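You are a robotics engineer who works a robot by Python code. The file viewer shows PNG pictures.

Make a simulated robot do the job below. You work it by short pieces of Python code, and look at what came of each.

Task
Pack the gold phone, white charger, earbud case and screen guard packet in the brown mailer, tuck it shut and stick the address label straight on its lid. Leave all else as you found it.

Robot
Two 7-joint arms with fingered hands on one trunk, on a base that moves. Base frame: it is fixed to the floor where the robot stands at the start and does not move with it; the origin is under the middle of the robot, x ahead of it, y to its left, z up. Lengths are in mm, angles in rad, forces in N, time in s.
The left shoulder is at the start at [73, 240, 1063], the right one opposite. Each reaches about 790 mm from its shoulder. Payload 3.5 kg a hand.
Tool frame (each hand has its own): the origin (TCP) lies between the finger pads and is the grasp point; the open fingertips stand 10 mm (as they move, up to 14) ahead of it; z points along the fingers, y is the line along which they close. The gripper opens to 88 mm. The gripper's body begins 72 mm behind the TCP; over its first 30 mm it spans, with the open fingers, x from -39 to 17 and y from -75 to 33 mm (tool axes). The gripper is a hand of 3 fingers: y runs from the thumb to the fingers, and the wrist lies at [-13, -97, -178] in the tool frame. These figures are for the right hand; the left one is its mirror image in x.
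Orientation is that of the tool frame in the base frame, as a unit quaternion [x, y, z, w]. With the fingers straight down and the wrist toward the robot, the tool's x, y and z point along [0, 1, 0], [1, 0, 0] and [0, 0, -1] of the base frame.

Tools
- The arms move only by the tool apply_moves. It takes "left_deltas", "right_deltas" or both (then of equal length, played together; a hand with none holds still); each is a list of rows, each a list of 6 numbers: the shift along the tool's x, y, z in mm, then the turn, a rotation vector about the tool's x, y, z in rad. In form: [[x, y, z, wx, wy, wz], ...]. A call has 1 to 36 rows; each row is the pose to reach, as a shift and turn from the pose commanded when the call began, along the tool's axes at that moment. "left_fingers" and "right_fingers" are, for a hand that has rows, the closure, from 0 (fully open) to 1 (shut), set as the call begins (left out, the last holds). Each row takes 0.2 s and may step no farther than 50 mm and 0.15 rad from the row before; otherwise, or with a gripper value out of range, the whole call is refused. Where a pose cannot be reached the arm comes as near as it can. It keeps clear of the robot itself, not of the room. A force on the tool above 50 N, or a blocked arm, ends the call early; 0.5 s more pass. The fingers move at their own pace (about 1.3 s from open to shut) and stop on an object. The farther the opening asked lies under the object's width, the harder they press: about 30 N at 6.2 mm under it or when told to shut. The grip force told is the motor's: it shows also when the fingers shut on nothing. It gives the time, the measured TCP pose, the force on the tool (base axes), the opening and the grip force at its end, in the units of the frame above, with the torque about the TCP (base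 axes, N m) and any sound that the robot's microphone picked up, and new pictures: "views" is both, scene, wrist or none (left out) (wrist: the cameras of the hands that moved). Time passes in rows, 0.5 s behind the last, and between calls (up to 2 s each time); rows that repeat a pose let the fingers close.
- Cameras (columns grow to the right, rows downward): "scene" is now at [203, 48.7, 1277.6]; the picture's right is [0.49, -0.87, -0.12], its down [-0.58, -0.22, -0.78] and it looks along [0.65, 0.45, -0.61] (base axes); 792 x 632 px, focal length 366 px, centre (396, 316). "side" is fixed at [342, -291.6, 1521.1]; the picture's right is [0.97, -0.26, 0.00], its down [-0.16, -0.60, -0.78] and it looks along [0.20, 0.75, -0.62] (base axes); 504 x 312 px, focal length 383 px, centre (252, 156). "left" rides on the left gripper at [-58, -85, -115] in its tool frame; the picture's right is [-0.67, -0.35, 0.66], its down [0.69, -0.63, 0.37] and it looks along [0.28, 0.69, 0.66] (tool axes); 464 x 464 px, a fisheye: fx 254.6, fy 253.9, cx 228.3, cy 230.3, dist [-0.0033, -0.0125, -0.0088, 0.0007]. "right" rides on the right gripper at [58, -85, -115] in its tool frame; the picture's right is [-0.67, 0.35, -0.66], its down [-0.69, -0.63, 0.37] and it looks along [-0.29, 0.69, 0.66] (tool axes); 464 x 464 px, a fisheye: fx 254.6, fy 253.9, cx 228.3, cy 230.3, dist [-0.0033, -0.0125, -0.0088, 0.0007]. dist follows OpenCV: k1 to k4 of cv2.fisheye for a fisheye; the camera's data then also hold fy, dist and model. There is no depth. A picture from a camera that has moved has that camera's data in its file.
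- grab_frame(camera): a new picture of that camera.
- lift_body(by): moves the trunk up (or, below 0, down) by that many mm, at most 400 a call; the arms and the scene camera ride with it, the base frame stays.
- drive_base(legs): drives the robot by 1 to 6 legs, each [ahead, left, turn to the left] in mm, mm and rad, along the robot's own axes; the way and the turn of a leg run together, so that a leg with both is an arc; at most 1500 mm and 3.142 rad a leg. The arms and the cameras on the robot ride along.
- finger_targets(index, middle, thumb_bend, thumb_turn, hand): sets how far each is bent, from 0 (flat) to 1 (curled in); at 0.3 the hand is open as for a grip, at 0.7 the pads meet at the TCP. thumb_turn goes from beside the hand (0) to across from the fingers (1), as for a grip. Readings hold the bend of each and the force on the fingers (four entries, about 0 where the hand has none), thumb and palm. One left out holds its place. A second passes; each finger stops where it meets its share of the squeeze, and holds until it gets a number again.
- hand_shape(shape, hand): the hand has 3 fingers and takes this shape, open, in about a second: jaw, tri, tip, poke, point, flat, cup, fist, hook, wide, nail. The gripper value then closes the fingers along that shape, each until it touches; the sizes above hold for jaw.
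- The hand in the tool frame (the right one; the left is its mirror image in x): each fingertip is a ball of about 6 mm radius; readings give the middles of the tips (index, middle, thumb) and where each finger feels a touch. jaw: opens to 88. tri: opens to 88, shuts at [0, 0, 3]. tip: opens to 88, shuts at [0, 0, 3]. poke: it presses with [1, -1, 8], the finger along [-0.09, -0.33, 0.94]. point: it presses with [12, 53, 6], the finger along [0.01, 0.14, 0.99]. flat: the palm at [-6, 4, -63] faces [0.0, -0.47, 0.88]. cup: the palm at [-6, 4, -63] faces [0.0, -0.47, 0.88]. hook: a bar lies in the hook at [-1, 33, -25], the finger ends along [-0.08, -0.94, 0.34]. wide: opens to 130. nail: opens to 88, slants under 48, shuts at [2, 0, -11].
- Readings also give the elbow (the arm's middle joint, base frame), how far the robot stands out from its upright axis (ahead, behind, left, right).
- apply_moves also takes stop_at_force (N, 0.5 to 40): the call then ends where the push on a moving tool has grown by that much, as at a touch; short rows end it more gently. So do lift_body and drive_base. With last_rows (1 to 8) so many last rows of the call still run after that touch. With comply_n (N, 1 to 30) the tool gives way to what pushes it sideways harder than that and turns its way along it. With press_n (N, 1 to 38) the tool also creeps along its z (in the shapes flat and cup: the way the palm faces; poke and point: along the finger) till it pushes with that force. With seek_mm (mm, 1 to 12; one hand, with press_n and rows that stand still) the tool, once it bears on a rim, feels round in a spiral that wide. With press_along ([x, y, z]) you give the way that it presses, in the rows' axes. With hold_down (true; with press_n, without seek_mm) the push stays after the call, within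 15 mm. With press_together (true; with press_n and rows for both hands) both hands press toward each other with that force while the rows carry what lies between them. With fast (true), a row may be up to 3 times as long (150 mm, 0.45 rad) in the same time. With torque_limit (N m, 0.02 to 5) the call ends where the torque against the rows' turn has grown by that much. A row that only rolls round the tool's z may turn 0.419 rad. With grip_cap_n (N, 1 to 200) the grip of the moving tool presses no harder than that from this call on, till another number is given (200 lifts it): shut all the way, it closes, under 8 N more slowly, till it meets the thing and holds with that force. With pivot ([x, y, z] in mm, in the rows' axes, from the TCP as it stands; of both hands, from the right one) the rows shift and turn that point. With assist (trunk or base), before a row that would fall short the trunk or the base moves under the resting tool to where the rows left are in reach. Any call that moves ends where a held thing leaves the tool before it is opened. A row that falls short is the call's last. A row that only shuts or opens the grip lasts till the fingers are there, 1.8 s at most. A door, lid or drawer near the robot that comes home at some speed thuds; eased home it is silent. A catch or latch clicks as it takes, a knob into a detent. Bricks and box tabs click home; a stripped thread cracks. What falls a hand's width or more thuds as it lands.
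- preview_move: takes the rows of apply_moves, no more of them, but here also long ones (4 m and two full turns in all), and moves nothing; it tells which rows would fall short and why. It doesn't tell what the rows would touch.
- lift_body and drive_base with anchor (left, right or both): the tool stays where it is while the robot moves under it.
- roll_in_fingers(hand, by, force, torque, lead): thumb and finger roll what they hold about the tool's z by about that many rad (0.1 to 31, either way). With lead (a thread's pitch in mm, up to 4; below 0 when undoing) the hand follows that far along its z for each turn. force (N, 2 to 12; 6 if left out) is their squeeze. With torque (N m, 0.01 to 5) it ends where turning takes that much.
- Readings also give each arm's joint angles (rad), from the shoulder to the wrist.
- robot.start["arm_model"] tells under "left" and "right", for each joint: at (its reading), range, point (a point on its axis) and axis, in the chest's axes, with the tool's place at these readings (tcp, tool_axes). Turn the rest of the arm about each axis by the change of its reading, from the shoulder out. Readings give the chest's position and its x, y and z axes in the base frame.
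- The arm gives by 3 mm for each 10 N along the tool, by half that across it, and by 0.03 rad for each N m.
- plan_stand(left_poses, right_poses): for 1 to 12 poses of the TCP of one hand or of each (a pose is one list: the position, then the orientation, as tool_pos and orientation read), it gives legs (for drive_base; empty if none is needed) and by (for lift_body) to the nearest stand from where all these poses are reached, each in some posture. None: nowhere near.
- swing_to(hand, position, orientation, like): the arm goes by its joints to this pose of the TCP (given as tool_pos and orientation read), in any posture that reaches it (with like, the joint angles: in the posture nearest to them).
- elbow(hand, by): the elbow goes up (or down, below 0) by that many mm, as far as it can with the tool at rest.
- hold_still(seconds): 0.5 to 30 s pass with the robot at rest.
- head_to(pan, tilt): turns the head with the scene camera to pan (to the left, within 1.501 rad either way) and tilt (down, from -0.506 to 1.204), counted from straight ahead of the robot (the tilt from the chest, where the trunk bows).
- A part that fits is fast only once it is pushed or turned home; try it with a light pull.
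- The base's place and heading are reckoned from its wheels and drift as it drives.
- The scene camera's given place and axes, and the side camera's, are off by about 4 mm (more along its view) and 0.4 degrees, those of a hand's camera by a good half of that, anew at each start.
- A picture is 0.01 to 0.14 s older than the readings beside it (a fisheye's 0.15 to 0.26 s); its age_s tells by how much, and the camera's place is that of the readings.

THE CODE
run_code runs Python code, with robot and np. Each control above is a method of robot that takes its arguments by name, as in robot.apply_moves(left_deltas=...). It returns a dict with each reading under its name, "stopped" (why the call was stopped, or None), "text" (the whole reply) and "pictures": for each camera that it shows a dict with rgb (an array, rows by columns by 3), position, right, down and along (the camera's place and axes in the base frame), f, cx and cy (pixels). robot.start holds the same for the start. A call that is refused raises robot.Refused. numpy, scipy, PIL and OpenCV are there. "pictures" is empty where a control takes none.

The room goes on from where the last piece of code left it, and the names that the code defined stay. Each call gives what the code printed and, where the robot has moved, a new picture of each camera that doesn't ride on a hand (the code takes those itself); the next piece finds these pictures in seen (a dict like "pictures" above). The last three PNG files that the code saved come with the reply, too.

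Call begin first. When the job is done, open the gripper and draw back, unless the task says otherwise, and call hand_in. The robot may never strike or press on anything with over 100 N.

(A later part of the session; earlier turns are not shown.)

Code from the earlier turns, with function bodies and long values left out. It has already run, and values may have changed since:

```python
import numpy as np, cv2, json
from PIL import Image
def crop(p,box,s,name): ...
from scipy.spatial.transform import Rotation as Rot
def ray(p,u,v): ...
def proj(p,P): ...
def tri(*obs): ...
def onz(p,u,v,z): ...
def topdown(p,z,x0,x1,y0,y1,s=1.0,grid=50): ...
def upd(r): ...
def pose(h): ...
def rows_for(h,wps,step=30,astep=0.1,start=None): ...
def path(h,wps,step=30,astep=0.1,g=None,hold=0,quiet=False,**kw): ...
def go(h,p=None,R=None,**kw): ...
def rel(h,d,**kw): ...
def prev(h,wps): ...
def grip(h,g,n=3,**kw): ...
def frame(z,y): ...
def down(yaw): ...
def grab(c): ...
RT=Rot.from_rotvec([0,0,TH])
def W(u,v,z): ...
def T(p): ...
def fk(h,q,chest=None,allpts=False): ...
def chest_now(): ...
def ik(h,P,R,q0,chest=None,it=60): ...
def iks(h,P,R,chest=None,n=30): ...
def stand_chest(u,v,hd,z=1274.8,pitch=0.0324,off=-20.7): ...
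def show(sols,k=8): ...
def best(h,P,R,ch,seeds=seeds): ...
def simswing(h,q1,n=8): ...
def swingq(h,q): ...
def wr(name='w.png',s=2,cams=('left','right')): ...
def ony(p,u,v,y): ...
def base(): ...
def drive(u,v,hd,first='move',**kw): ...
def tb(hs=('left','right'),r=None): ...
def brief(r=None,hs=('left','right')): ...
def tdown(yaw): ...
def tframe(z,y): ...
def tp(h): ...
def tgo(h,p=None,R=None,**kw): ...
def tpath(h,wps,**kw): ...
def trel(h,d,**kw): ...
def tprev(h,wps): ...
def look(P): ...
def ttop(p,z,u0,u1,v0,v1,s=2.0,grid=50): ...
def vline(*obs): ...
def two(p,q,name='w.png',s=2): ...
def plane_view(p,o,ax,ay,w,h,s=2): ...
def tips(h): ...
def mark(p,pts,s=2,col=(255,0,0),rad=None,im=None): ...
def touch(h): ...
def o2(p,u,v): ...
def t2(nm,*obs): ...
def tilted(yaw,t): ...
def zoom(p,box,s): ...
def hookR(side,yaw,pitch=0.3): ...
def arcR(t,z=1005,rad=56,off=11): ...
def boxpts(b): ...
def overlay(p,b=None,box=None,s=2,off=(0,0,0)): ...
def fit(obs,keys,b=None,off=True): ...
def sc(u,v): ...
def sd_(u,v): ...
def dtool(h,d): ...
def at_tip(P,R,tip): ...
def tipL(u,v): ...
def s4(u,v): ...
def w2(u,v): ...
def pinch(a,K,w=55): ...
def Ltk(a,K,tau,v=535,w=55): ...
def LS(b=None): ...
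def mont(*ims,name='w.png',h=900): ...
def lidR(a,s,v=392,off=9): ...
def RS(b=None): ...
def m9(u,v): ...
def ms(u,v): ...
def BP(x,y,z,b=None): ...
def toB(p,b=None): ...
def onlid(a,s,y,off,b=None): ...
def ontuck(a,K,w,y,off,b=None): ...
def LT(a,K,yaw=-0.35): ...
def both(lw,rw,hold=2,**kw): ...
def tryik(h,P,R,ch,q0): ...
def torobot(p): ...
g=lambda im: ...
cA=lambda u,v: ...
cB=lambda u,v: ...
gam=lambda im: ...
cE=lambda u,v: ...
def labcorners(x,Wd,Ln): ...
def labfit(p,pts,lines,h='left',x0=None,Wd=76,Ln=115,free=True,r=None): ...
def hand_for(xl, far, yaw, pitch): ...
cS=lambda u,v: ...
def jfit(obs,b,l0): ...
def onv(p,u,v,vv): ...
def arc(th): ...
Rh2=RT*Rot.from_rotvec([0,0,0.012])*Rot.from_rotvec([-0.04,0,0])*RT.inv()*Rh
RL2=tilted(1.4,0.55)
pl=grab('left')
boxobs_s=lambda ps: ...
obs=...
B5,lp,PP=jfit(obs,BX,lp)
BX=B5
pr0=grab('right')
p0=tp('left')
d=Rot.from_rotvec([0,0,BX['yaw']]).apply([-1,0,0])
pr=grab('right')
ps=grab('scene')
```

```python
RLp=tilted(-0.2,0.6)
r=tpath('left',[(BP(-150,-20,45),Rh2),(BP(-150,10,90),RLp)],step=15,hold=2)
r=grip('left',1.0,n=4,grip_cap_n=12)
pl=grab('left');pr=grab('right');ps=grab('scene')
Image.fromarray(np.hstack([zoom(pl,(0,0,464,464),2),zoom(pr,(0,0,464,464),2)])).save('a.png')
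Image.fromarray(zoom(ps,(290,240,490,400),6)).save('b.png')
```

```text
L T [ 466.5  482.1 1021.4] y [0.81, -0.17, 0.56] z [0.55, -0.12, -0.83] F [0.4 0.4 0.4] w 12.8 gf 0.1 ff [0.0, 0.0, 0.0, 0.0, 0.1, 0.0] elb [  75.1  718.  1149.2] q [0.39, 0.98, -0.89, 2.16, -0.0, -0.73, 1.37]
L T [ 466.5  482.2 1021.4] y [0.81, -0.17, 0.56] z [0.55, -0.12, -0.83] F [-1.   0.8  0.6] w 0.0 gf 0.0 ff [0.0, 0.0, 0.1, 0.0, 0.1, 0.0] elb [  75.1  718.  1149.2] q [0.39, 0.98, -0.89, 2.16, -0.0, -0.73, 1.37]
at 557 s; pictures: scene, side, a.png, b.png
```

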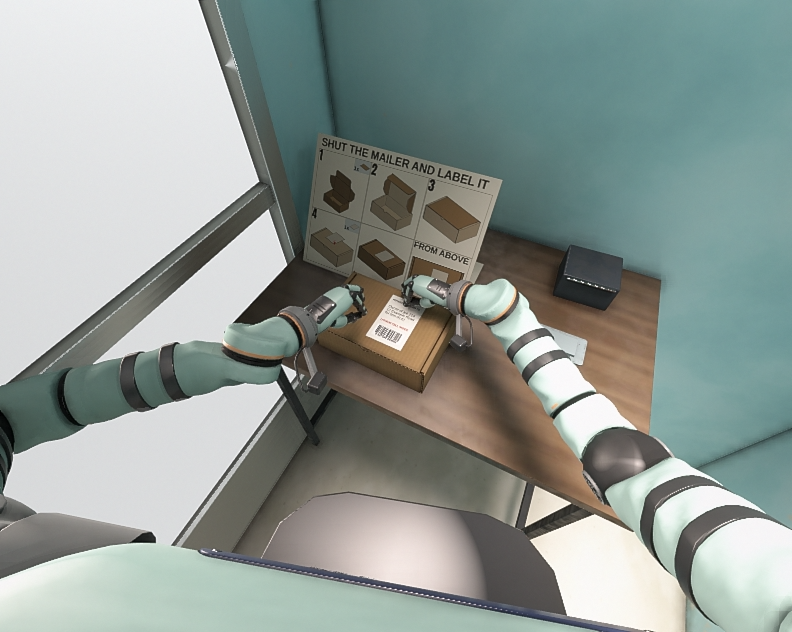

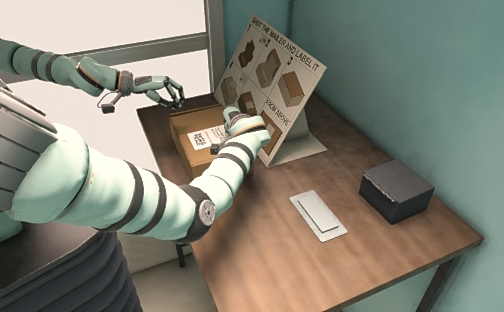

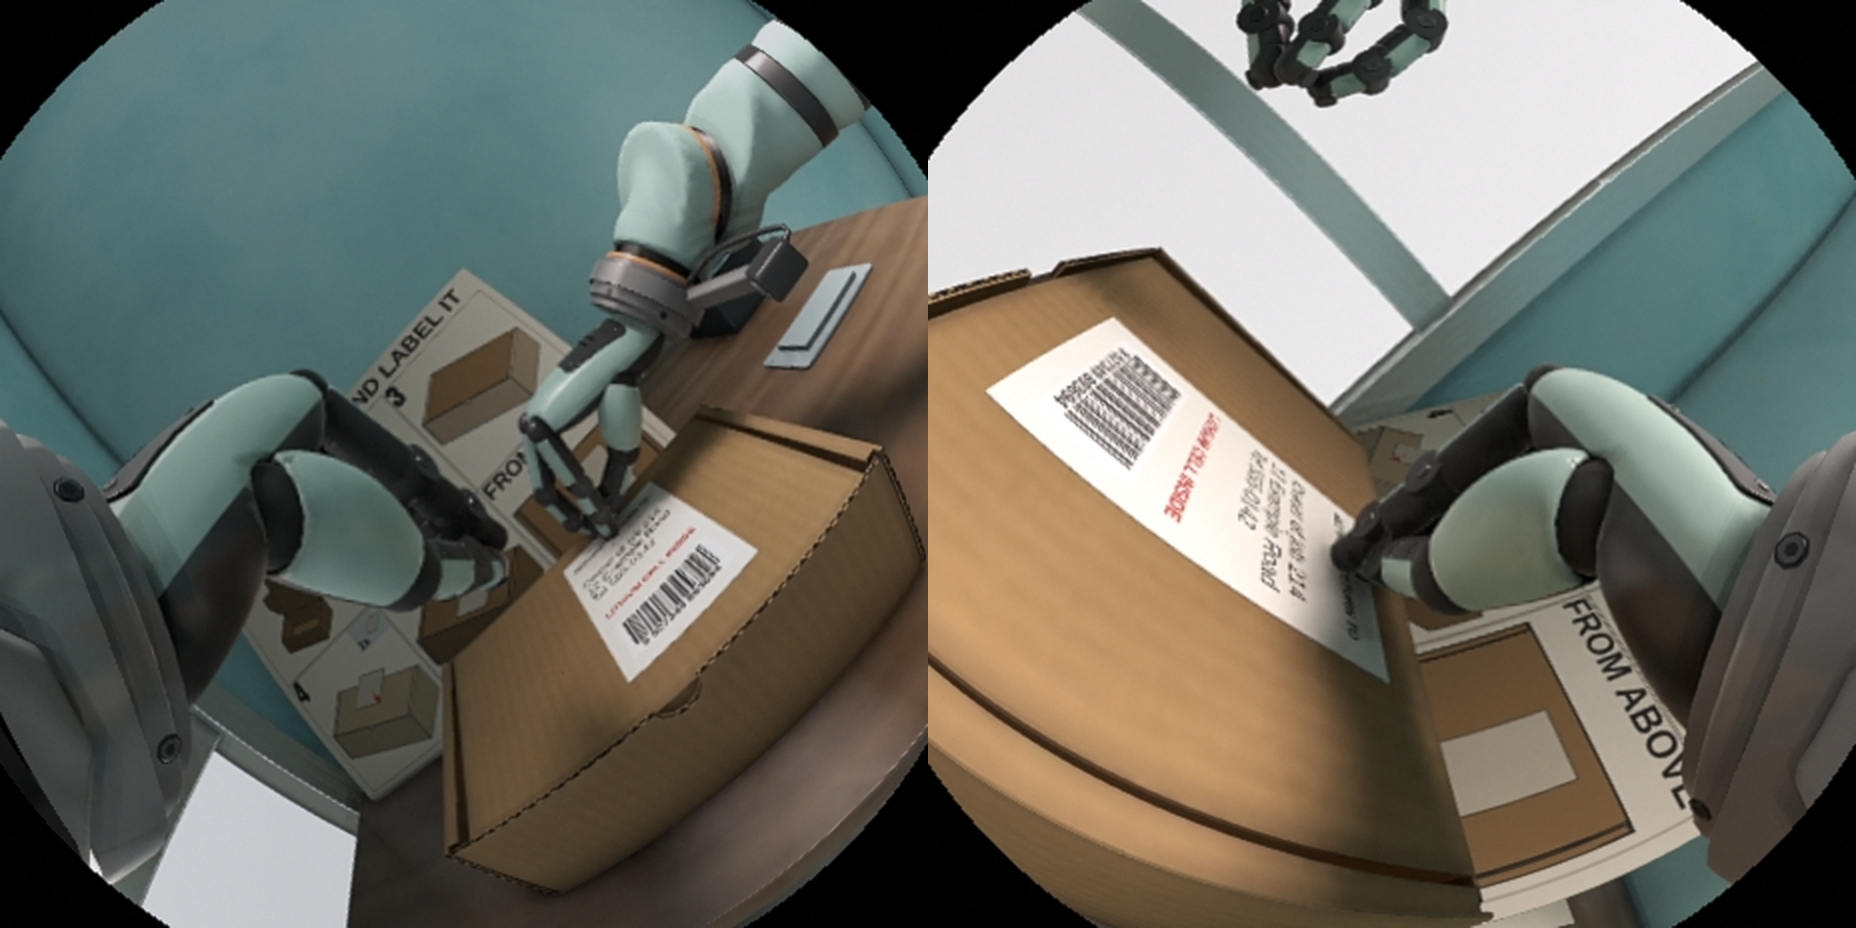

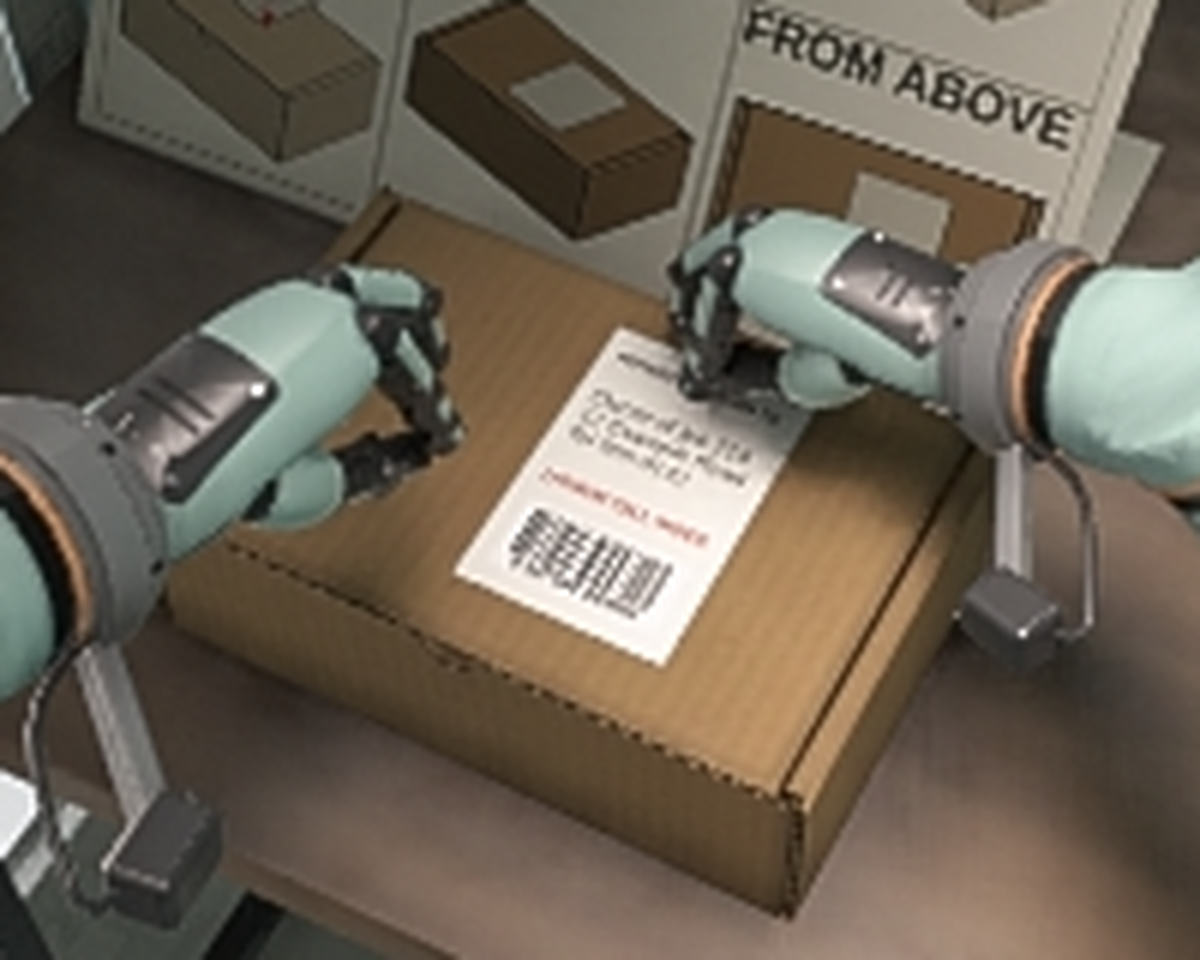

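```python
obs=[(pl,'FL',*w2(446,855)),(pl,'FR',*w2(882,449)),(pl,'BR',*w2(704,406)),(pl,'BL',*w2(442,665)),(pl,'lNR',*w2(758,551)),(pl,'lNL',*w2(629,684)),(pl,'lFL',*w2(563,570)),(pl,'lFR',*w2(653,483)),
     (pr,'FL',*w2(1160,248)),(pr,'BR',*w2(1492,915)),(pr,'lFR',*w2(1389,684)),(pr,'lNR',*w2(986,390)),(pr,'lNL',*w2(1114,317)),
     (ps,'lNR',*cS(663,666)),(ps,'lNL',*cS(453,573)),(ps,'lFL',*cS(619,326)),(ps,('lFR','lNR'),*cS(808,418)),(ps,'FR',*cS(804,810)),(ps,'FRb',*cS(792,919)),(ps,'BL',*cS(386,190))]
B6,lp,PP=jfit(obs,BX,[-17,-22,0,0,0,0]); print({k:np.round(toB(PP[k],B6),1).tolist() for k in ('lFR','lFL','lNR','lNL')})
r=upd(robot.elbow(hand='left',by=-50)); tb(); print(tips('left'), r['left_fingertips'])
```

```text
box [617.637, 466.321, -0.044, 932.365] label far mid [-18.6, -23.0, 0.1] yaw,pitch,roll deg [0.3, -1.6, 0.3] len 113.3 rms 0.65 offs [ 0.4  2.2  0.2 -0.4 -2.4 -0.2 -1.1  4.4 -0.9]
{'lFR': [-18.4, -60.5, -0.1], 'lFL': [-18.8, 14.5, 0.3], 'lNR': [-131.7, -61.1, -3.4], 'lNL': [-132.1, 13.9, -2.9]}
L T [ 466.4  482.2 1021.4] y [0.81, -0.17, 0.56] z [0.55, -0.12, -0.83] F [-0.1 -0.4 -0.2] w 0.0 gf 12.5 ff [0.0, 0.0, 0.0, 0.0, 0.1, 0.0] elb [  48.3  680.1 1098.3] q [0.21, 0.81, -0.65, 2.15, 0.23, -0.7, 0.94]
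R T [588.3 446.2 938.9] y [0.15, 0.84, 0.53] z [0.1, 0.52, -0.85] F [0.  0.3 4.9] w 0.1 gf 5.5 ff [0.0, 0.0, 0.0, 0.1, 0.1, 0.0] elb [ 365.5   71.9 1079.5] q [0.64, 0.09, -0.46, 1.02, -1.95, 0.76, 1.8]
[[ 466.4  474.3 1018.5]
 [ 472.7  491.7 1022. ]
 [ 467.9  484.  1021. ]] [[-7.7, -0.3, 3.4], [10.6, 3.9, 1.8], [2.1, 0.7, 1.0]]
at 558 s; pictures: scene, side
```

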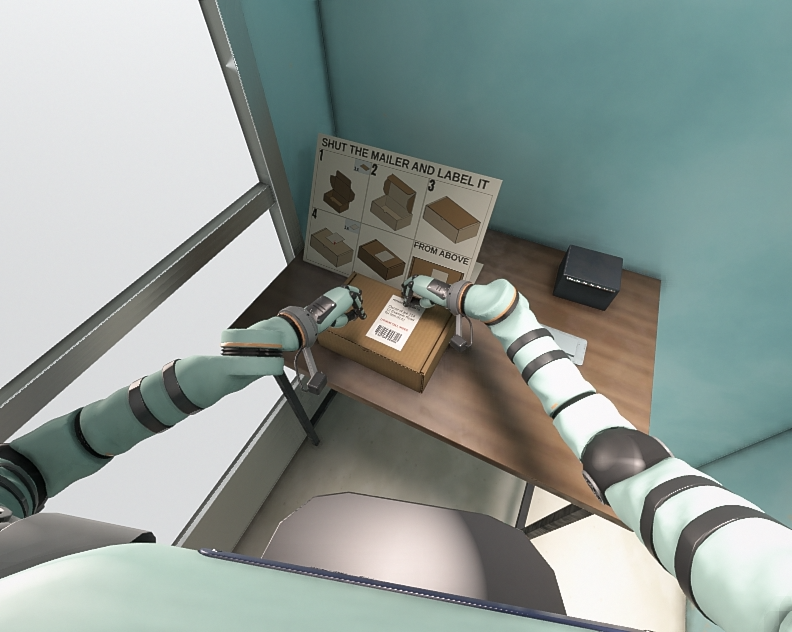

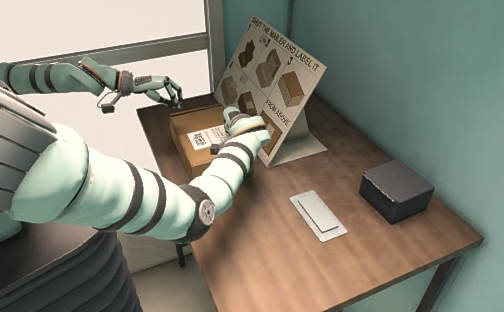

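```python
BX=B6
RLp=tilted(-0.25,0.72)
def dab(h,R,x,y,F=8,n=9):
    zs=-0.028*abs(x)
    tpath(h,[(BP(x,y,zs+24),R),(BP(x,y,zs+14),R,2)],step=20,hold=1)
    r=upd(robot.apply_moves(**{h+'_deltas':[[0]*6]*n},press_n=F,press_along=[float(a) for a in dtool(h,(0,0,-1))]))
    p=toB(tp(h)); print('  dab',(x,y),np.round(p,1),'F',T(r[h+'_contact_force']),r['stopped'],[l for l in r['text'].split('\n') if 'sound' in l or 'hear' in l])
    tpath(h,[(BP(p[0],p[1],zs+24),R,3)])
dab('left',RLp,-90,-23)
pr=grab('right'); Image.fromarray(zoom(pr,(0,100,300,400),3)).save('a.png'); tb()
```

```text
L T [528.8 449.9 944.7] y [0.73, -0.18, 0.66] z [0.64, -0.16, -0.75] F [0.6 0.9 0.2] w 0.0 gf 12.1 ff [0.0, 0.0, 0.0, 0.1, 0.0, 0.0] elb [  79.3  605.6 1044.5] q [0.22, 0.49, -0.66, 1.7, -0.14, -0.28, 0.8]
  dab (-90, -23) [-90.  -21.5   3.5] F [-2.3  1.1  7.2] None []
L T [529.2 448.7 952.1] y [0.73, -0.19, 0.66] z [0.64, -0.17, -0.75] F [-0.4  0.2  0. ] w 0.0 gf 12.4 ff [0.0, 0.0, 0.0, 0.0, 0.1, 0.0] elb [  80.5  614.2 1049.6] q [0.23, 0.51, -0.67, 1.72, -0.11, -0.3, 0.8]
L T [529.2 448.7 952.1] y [0.73, -0.19, 0.66] z [0.64, -0.17, -0.75] F [-0.4  0.2  0. ] w 0.0 gf 12.4 ff [0.0, 0.0, 0.0, 0.0, 0.1, 0.0] elb [  80.5  614.2 1049.6] q [0.23, 0.51, -0.67, 1.72, -0.11, -0.3, 0.8]
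R T [588.2 447.4 939. ] y [0.15, 0.84, 0.53] z [0.1, 0.52, -0.85] F [-0.1  0.4  3.9] w 0.1 gf 5.0 ff [0.1, 0.0, 0.0, 0.0, 0.1, 0.1] elb [ 365.5   71.9 1079.5] q [0.64, 0.09, -0.46, 1.02, -1.96, 0.76, 1.8]
at 565 s; pictures: scene, side, a.png
```

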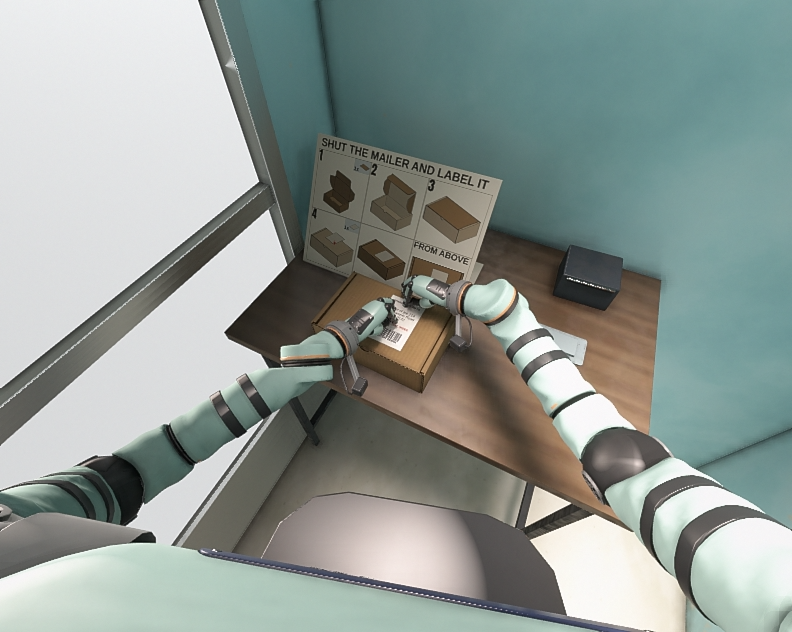

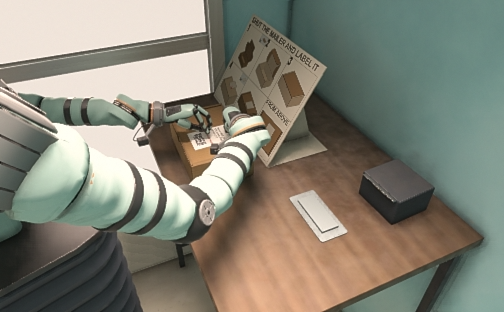

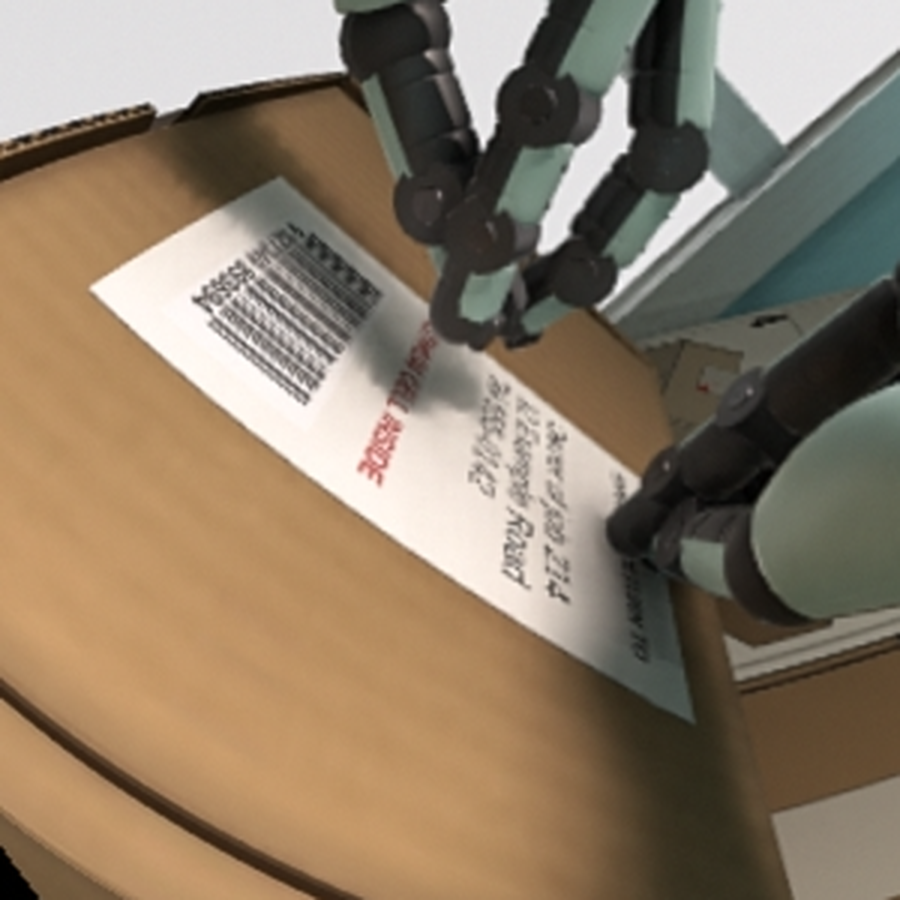

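```python
for x,y in [(-119,-42),(-119,-1),(-86,1),(-86,-43)]: dab('left',RLp,x,y)
r=tpath('left',[(BP(-120,-10,50),RLp),(BP(-170,20,80),tilted(-0.25,0.85))],step=20); tb(('left',))
p=toB(tp('right'))
r=upd(robot.apply_moves(right_deltas=[[0]*6]*7,press_n=8,press_along=[float(a) for a in dtool('right',(0,0,-1))])); print(T(r['right_contact_force']),toB(tp('right')))
r=tpath('right',[(BP(p[0],p[1],24),RL2,3)])
for x,y in [(-32,0),(-32,-46),(-60,-23)]: dab('right',RL2,x,y)
tb()
```

```text
L T [496.9 429.1 941.2] y [0.73, -0.19, 0.66] z [0.64, -0.17, -0.75] F [0.4 0.3 0. ] w 0.0 gf 12.2 ff [0.0, 0.0, 0.1, 0.0, 0.0, 0.0] elb [  47.7  596.2 1036.3] q [0.12, 0.47, -0.66, 1.8, -0.17, -0.31, 0.77]
  dab (-119, -42) [-120.5  -41.5    3.1] F [-0.8  0.   7.8] None []
L T [495.6 429.2 949.4] y [0.73, -0.18, 0.66] z [0.64, -0.16, -0.75] F [-0.3 -0.2  0.7] w 0.0 gf 9.9 ff [0.1, 0.0, 0.0, 0.0, 0.0, 0.0] elb [  49.2  598.6 1040.5] q [0.12, 0.48, -0.66, 1.83, -0.14, -0.35, 0.78]
L T [500.5 470.9 941.6] y [0.73, -0.19, 0.66] z [0.64, -0.17, -0.75] F [-0.7  0.  -0.7] w 0.0 gf 11.7 ff [0.0, 0.0, 0.0, 0.0, 0.0, 0.0] elb [  49.5  623.3 1051.6] q [0.15, 0.58, -0.64, 1.77, -0.11, -0.22, 0.78]
  dab (-119, -1) [-119.    -1.4    1. ] F [-2.3  0.3  8.1] None []
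L T [499.3 470.1 950.9] y [0.73, -0.19, 0.65] z [0.64, -0.15, -0.76] F [ 1.  -0.1 -0.5] w 0.0 gf 10.9 ff [0.1, 0.0, 0.0, 0.0, 0.0, 0.1] elb [  50.7  627.6 1055.8] q [0.15, 0.59, -0.64, 1.8, -0.08, -0.28, 0.78]
L T [531.9 471.  943.4] y [0.73, -0.19, 0.66] z [0.64, -0.17, -0.75] F [ 0.1 -0.2 -0.3] w 0.0 gf 11.5 ff [0.0, 0.0, 0.1, 0.0, 0.1, 0.0] elb [  80.3  619.  1059.2] q [0.24, 0.55, -0.66, 1.67, -0.07, -0.22, 0.77]
  dab (-86, 1) [-85.9   1.5   3.9] F [-1.9  1.   7.7] None []
L T [532.7 470.7 950.1] y [0.73, -0.19, 0.65] z [0.63, -0.16, -0.76] F [-0.3 -0.8 -0.3] w 0.0 gf 10.0 ff [0.0, 0.0, 0.0, 0.0, 0.1, 0.0] elb [  81.   621.9 1056.2] q [0.25, 0.55, -0.66, 1.7, -0.05, -0.26, 0.77]
L T [529.4 428.1 943.3] y [0.73, -0.18, 0.66] z [0.64, -0.17, -0.75] F [0.  0.2 0.2] w 0.0 gf 12.2 ff [0.0, 0.1, 0.0, 0.0, 0.1, 0.0] elb [  78.4  592.1 1038.1] q [0.2, 0.43, -0.66, 1.7, -0.11, -0.31, 0.74]
  dab (-86, -43) [-87.5 -42.    2. ] F [-1.7  1.4  8.1] None []
L T [529.8 428.2 949.8] y [0.73, -0.19, 0.66] z [0.64, -0.15, -0.75] F [ 0.3  0.1 -0.3] w 0.0 gf 9.9 ff [0.0, 0.0, 0.0, 0.1, 0.0, 0.0] elb [  79.3  594.  1041.9] q [0.21, 0.44, -0.66, 1.73, -0.1, -0.34, 0.74]
L T [ 447.4  494.5 1013.4] y [0.64, -0.17, 0.75] z [0.73, -0.19, -0.66] F [ 1.3 -0.4  0.5] w 0.0 gf 11.9 ff [0.0, 0.1, 0.0, 0.0, 0.0, 0.0] elb [ -13.7  640.7 1071. ] q [-0.04, 0.7, -0.49, 2.06, -0.07, -0.18, 0.74]
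L T [ 447.4  494.5 1013.4] y [0.64, -0.17, 0.75] z [0.73, -0.19, -0.66] F [ 1.3 -0.4  0.5] w 0.0 gf 11.9 ff [0.0, 0.1, 0.0, 0.0, 0.0, 0.0] elb [ -13.7  640.7 1071. ] q [-0.04, 0.7, -0.49, 2.06, -0.07, -0.18, 0.74]
[-0.  -1.5  8.6] [-30.1 -20.8   4.7]
R T [587.5 446.3 953.5] y [0.15, 0.84, 0.52] z [0.08, 0.51, -0.86] F [ 0.  -0.4 -0.5] w 0.1 gf 10.7 ff [0.1, 0.1, 0.0, 0.0, 0.1, 0.1] elb [ 368.4   68.  1084. ] q [0.65, 0.12, -0.48, 1.08, -2.0, 0.78, 1.9]
R T [585.2 467.4 945.7] y [0.15, 0.84, 0.52] z [0.09, 0.51, -0.85] F [ 1.5 -0.2 -0.7] w 0.1 gf 12.2 ff [0.1, 0.0, 0.0, 0.0, 0.0, 0.1] elb [ 371.4   88.9 1087.5] q [0.69, 0.06, -0.47, 0.98, -1.98, 0.74, 1.84]
  dab (-32, 0) [-32.2   0.9   5.7] F [0.1 0.6 9.2] None []
R T [584.5 467.7 951.8] y [0.15, 0.84, 0.52] z [0.09, 0.52, -0.85] F [-0.2  1.3 -0.3] w 0.1 gf 10.3 ff [0.0, 0.0, 0.0, 0.1, 0.0, 0.1] elb [ 373.    81.8 1090. ] q [0.69, 0.07, -0.48, 1.0, -1.99, 0.74, 1.88]
R T [585.2 421.2 946.1] y [0.14, 0.84, 0.52] z [0.08, 0.51, -0.86] F [-0.   1.2 -0.3] w 0.1 gf 11.8 ff [0.1, 0.1, 0.0, 0.0, 0.0, 0.0] elb [ 366.1   46.5 1074.4] q [0.6, 0.18, -0.49, 1.15, -1.98, 0.8, 1.88]
  dab (-32, -46) [-31.9 -47.    6.1] F [-0.1 -0.3  7.8] None []
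R T [585.6 422.4 952.4] y [0.14, 0.84, 0.52] z [0.08, 0.51, -0.86] F [-0.6 -0.5  0.1] w 0.1 gf 10.9 ff [0.1, 0.0, 0.0, 0.0, 0.0, 0.0] elb [ 366.8   39.1 1075.1] q [0.6, 0.18, -0.49, 1.16, -1.99, 0.8, 1.91]
R T [556.6 444.7 945.3] y [0.15, 0.84, 0.52] z [0.09, 0.51, -0.85] F [ 0.3 -0.1 -0.2] w 0.1 gf 12.2 ff [0.1, 0.1, 0.0, 0.0, 0.1, 0.1] elb [ 353.6   46.9 1069.2] q [0.58, 0.16, -0.57, 1.22, -2.05, 0.7, 2.04]
  dab (-60, -23) [-59.1 -24.6   5.3] F [ 1.4 -1.1  8.2] None []
R T [556.3 446.  952.1] y [0.15, 0.84, 0.52] z [0.09, 0.51, -0.85] F [-0.3 -0.9  0.2] w 0.1 gf 10.6 ff [0.1, 0.1, 0.1, 0.1, 0.1, 0.1] elb [ 357.7   46.  1069.2] q [0.58, 0.16, -0.58, 1.24, -2.08, 0.71, 2.08]
L T [ 448.9  493.5 1012.6] y [0.64, -0.17, 0.75] z [0.73, -0.2, -0.66] F [ 0.6 -0.5  0.6] w 0.0 gf 11.5 ff [0.0, 0.0, 0.0, 0.0, 0.1, 0.1] elb [ -12.9  641.2 1071.7] q [-0.04, 0.7, -0.49, 2.06, -0.07, -0.18, 0.74]
R T [556.3 446.  952.1] y [0.15, 0.84, 0.52] z [0.09, 0.51, -0.85] F [-0.3 -0.9  0.2] w 0.1 gf 10.6 ff [0.1, 0.1, 0.1, 0.1, 0.1, 0.1] elb [ 357.7   46.  1069.2] q [0.58, 0.16, -0.58, 1.24, -2.08, 0.71, 2.08]
at 605 s; pictures: scene, side
```

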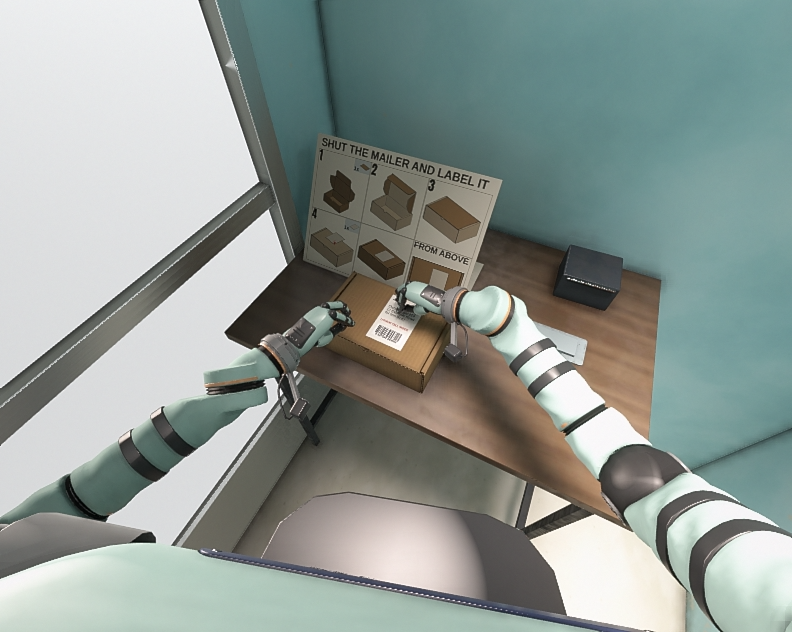

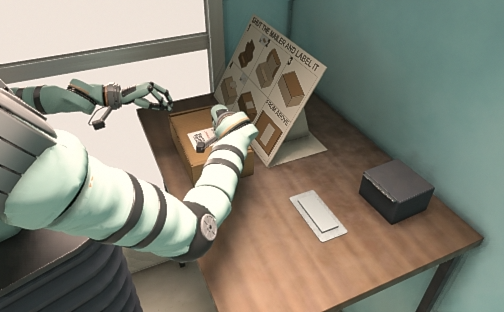

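```python
pl0=grab('left')
dn=[float(a) for a in dtool('right',(0,0,-1))]
tpath('right',[(BP(-70,-23,12),RL2,3)],hold=1)
r=upd(robot.apply_moves(right_deltas=[[0]*6]*7,press_n=5,press_along=dn)); print(toB(tp('right')))
d=np.array(dtool('right',tuple(Rot.from_rotvec([0,0,BX['yaw']]).apply([0,1,0]))))
rows=[[float(a) for a in d*k]+[0,0,0] for k in np.arange(1,11)*1.0]
r=upd(robot.apply_moves(right_deltas=rows,press_n=5,press_along=dn)); print(toB(tp('right')),T(r['right_contact_force']))
p=toB(tp('right'))
tpath('right',[(BP(p[0],p[1],24),RL2,3),(BP(-70,-130,100),RL2)],step=20,hold=2)
pl1=grab('left')
mont(zoom(pl0,(220,200,464,444),4),zoom(pl1,(220,200,464,444),4),name='a.png')
```

```text
R T [547.1 446.8 944. ] y [0.14, 0.84, 0.52] z [0.08, 0.52, -0.85] F [-0.1 -0.1 -0.2] w 0.1 gf 12.3 ff [0.0, 0.0, 0.1, 0.1, 0.0, 0.0] elb [ 350.4   46.9 1065.2] q [0.56, 0.16, -0.58, 1.24, -2.07, 0.7, 2.06]
[-70.2 -22.6   4.9]
[-69.1 -14.3   5.7] [-0.2 -2.1  5.4]
R T [ 541.8  340.4 1029.5] y [0.15, 0.84, 0.52] z [0.09, 0.51, -0.85] F [ 0.1 -0.5  0. ] w 0.1 gf 12.2 ff [0.0, 0.0, 0.0, 0.1, 0.0, 0.0] elb [ 358.1  -61.2 1075.9] q [0.44, 0.48, -0.5, 1.76, -2.16, 0.9, 2.33]
at 616 s; pictures: scene, side, a.png
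```

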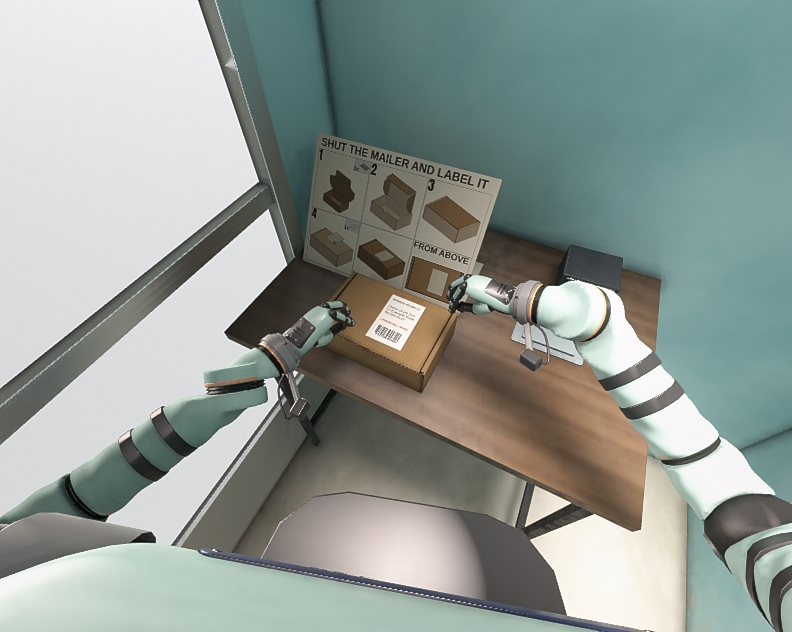

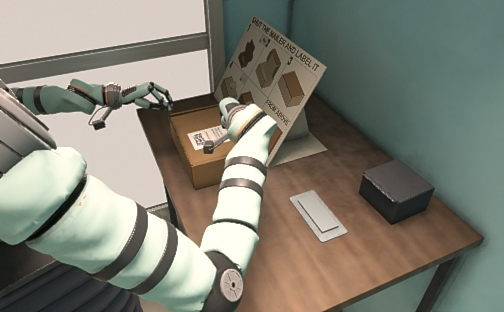

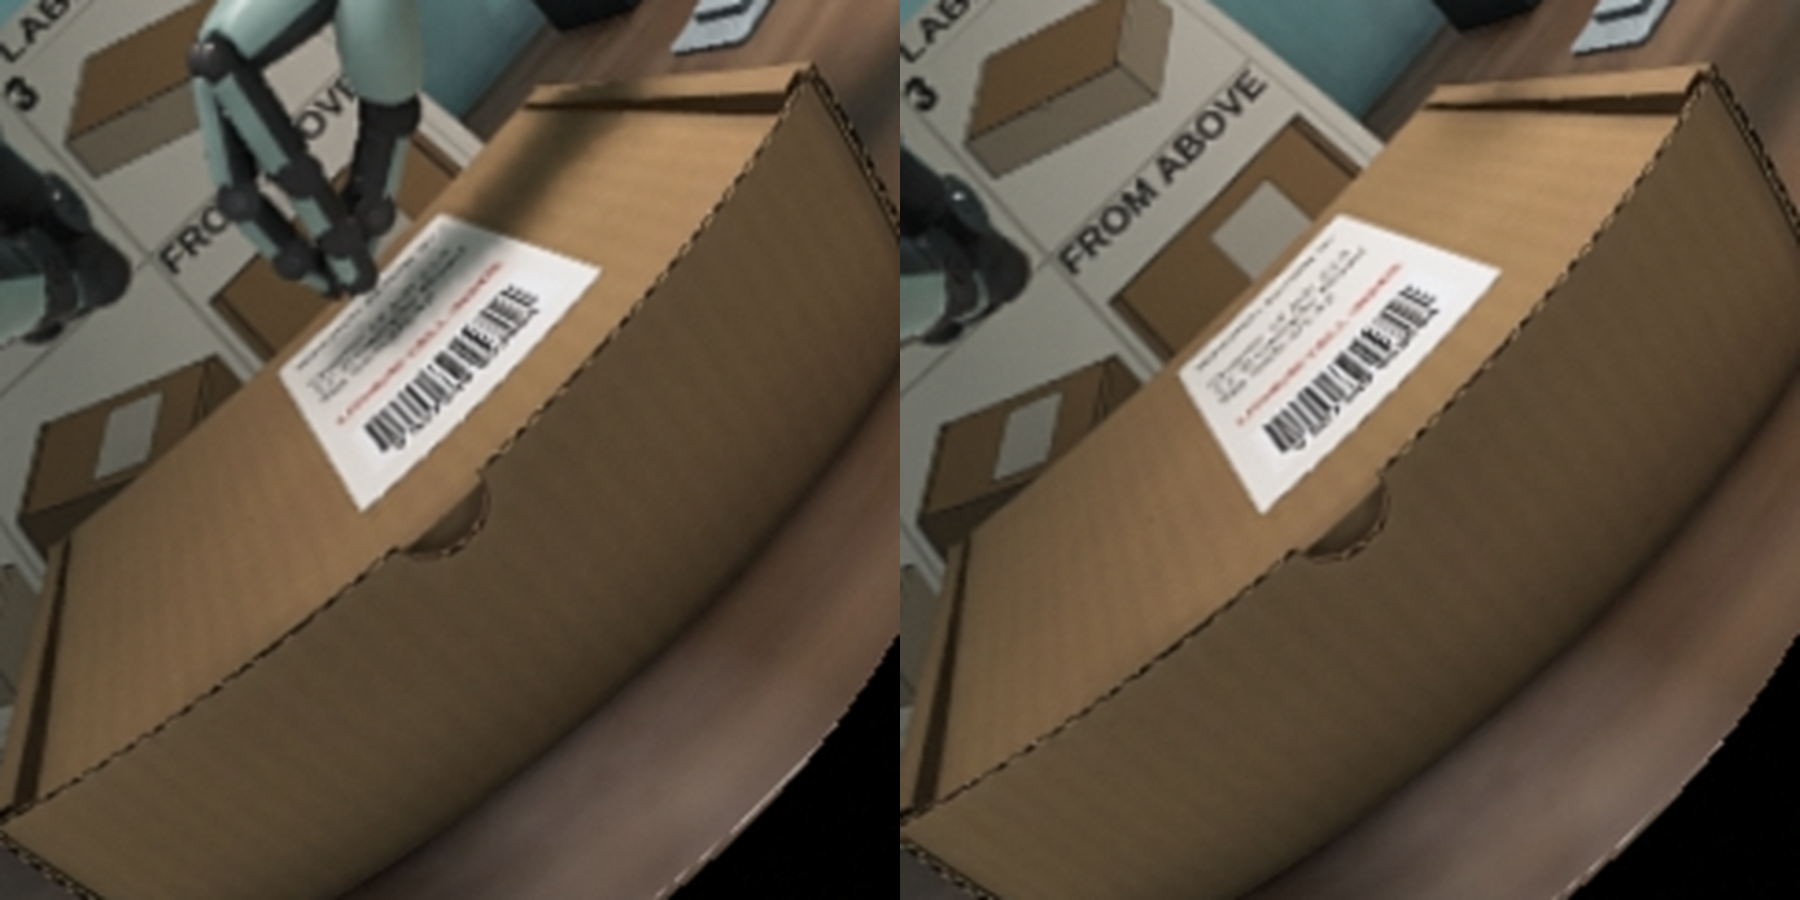

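```python
RS_=tilted(1.35,0.35)
zl=lambda x:7.0-0.045*abs(x)
pts=[(-28,-50),(-28,5),(-51,5),(-51,-50),(-74,-50),(-74,5),(-97,5),(-97,-50),(-120,-50),(-120,5)]
print(tprev('right',[(BP(-28,-50,40),RS_)]+[(BP(x,y,zl(x)),RS_) for x,y in pts[:4]])['text'][:30])
r=tpath('right',[(BP(-35,-70,60),RS_),(BP(-28,-50,25),RS_),(BP(-28,-50,12),RS_,3)],step=18,hold=1)
dn=[float(a) for a in dtool('right',(0,0,-1))]
r=upd(robot.apply_moves(right_deltas=[[0]*6]*7,press_n=7,press_along=dn)); print(toB(tp('right')),T(r['right_contact_force']))
def stroke(ps_):
    p0=ps_[0]; rows=[]; Rb=Rot.from_rotvec([0,0,BX['yaw']]); Rc=pose('right')[1]
    for a,b in zip(ps_[:-1],ps_[1:]):
        n=int(np.ceil(np.hypot(b[0]-a[0],b[1]-a[1])/7))
        for i in range(1,n+1):
            x=a[0]+(b[0]-a[0])*i/n; y=a[1]+(b[1]-a[1])*i/n
            d=Rc.inv().apply(RT.apply(Rb.apply([x-p0[0],y-p0[1],zl(x)-zl(p0[0])])))
            rows.append([float(v) for v in d]+[0,0,0])
    r=upd(robot.apply_moves(right_deltas=rows,press_n=7,press_along=dn)); print(len(rows),toB(tp('right')),T(r['right_contact_force']),r['stopped'])
stroke(pts[:5])
pl1=grab('left'); Image.fromarray(zoom(pl1,(220,200,464,444),4)).save('a.png'); tb(('right',))
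```

```text
every row is in reach
right fingertips at the last pose, as now bent (base frame): [[484.0, 504.0, 935.0], [499.0, 510.0, 935.0], [492.0, 505.0, 937.0]]
every row is in reach
right fi
R T [586.7 417.4 944.2] y [0.2, 0.92, 0.34] z [0.07, 0.33, -0.94] F [0.9 0.6 0.2] w 0.1 gf 11.9 ff [0.1, 0.0, 0.0, 0.0, 0.0, 0.0] elb [ 389.4   43.3 1092.1] q [0.69, 0.23, -0.62, 1.2, -2.27, 0.84, 2.29]
[-28.7 -48.9   6.8] [-0.   1.1  6.7]
24 [-73.2 -49.8   5.9] [ 2.5 -0.5  7.2] None
R T [542.3 419.8 938.3] y [0.2, 0.92, 0.34] z [0.08, 0.33, -0.94] F [ 2.5 -0.5  7.2] w 0.1 gf 12.1 ff [0.0, 13.3, 0.0, 0.0, 0.0, 0.0] elb [ 360.1   26.3 1073. ] q [0.58, 0.23, -0.66, 1.38, -2.44, 0.85, 2.44]
at 628 s; pictures: scene, side, a.png
```

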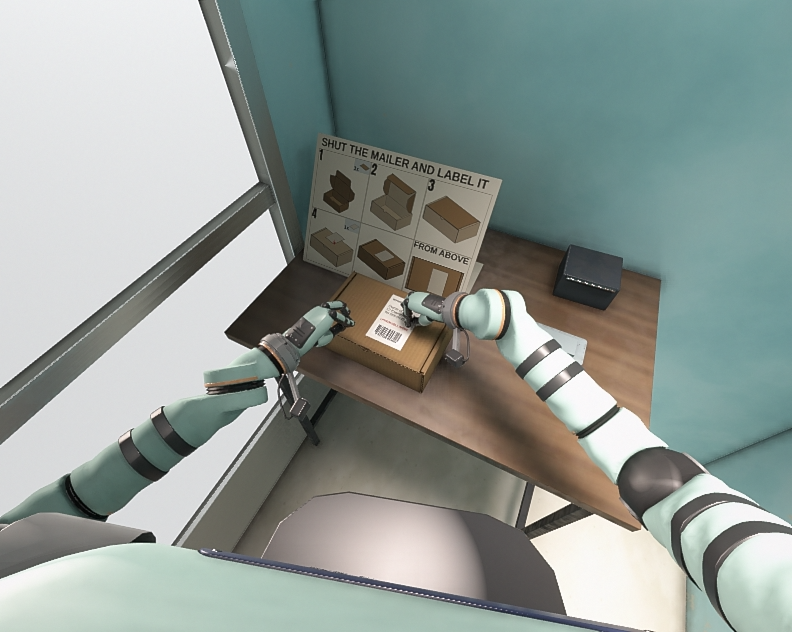

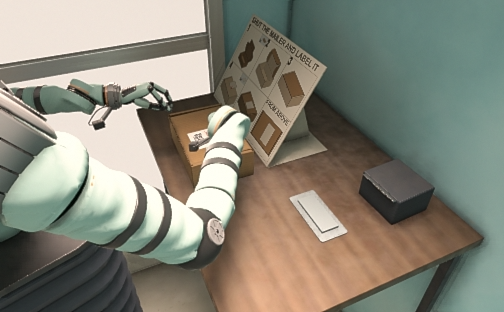

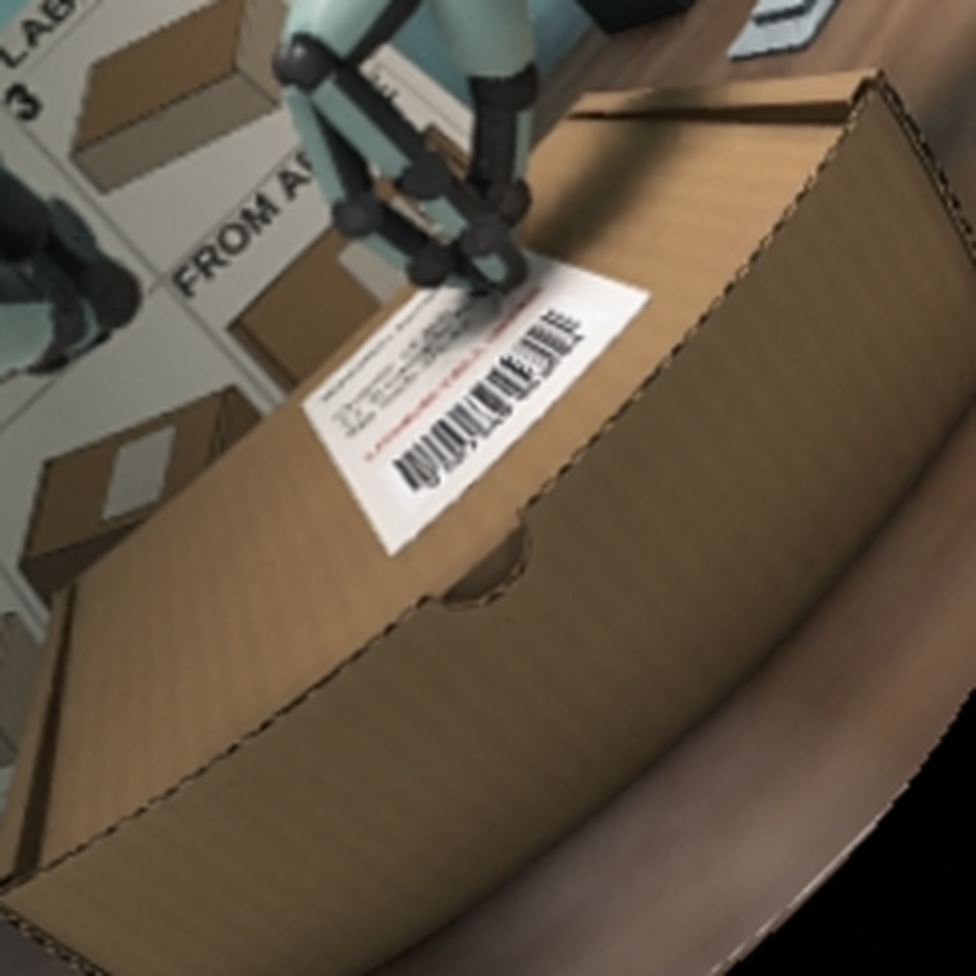

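```python
r=tgo('left',BP(-235,50,105),tilted(-0.2,0.85),step=20)
stroke(pts[4:])
p=toB(tp('right'))
r=tpath('right',[(BP(p[0],p[1],30),RS_,4),(BP(-110,-150,150),tilted(1.3,0.3))],step=20,hold=2); tb()
pl=grab('left');pr=grab('right');ps=grab('scene')
Image.fromarray(np.hstack([zoom(pl,(0,0,464,464),2),zoom(pr,(0,0,464,464),2)])).save('a.png')
Image.fromarray(zoom(ps,(290,240,490,400),6)).save('b.png')
```

```text
L T [ 382.1  525.  1037.5] y [0.65, -0.13, 0.75] z [0.74, -0.15, -0.66] F [-0.3  0.  -0.2] w 0.0 gf 12.2 ff [0.0, 0.0, 0.0, 0.1, 0.0, 0.1] elb [ -89.   641.6 1094.2] q [-0.29, 0.79, -0.33, 2.25, -0.07, -0.16, 0.75]
32 [-121.     6.1    4.7] [-0.6 -2.   6.4] None
R T [ 502.8  320.4 1079.6] y [0.26, 0.92, 0.29] z [0.07, 0.29, -0.96] F [-0.3  0.4  0.9] w 0.1 gf 12.0 ff [0.0, 0.0, 0.0, 0.1, 0.1, 0.0] elb [ 374.6  -60.3 1094.8] q [0.52, 0.52, -0.5, 2.06, -2.66, 1.37, 2.72]
L T [ 384.2  526.8 1036.1] y [0.65, -0.13, 0.75] z [0.74, -0.15, -0.66] F [0.1 0.7 0.3] w 0.0 gf 11.7 ff [0.0, 0.1, 0.0, 0.1, 0.1, 0.0] elb [ -87.5  639.5 1095.9] q [-0.29, 0.79, -0.33, 2.25, -0.07, -0.16, 0.74]
R T [ 502.8  320.4 1079.6] y [0.26, 0.92, 0.29] z [0.07, 0.29, -0.96] F [-0.3  0.4  0.9] w 0.1 gf 12.0 ff [0.0, 0.0, 0.0, 0.1, 0.1, 0.0] elb [ 374.6  -60.3 1094.8] q [0.52, 0.52, -0.5, 2.06, -2.66, 1.37, 2.72]
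at 642 s; pictures: scene, side, a.png, b.png
```

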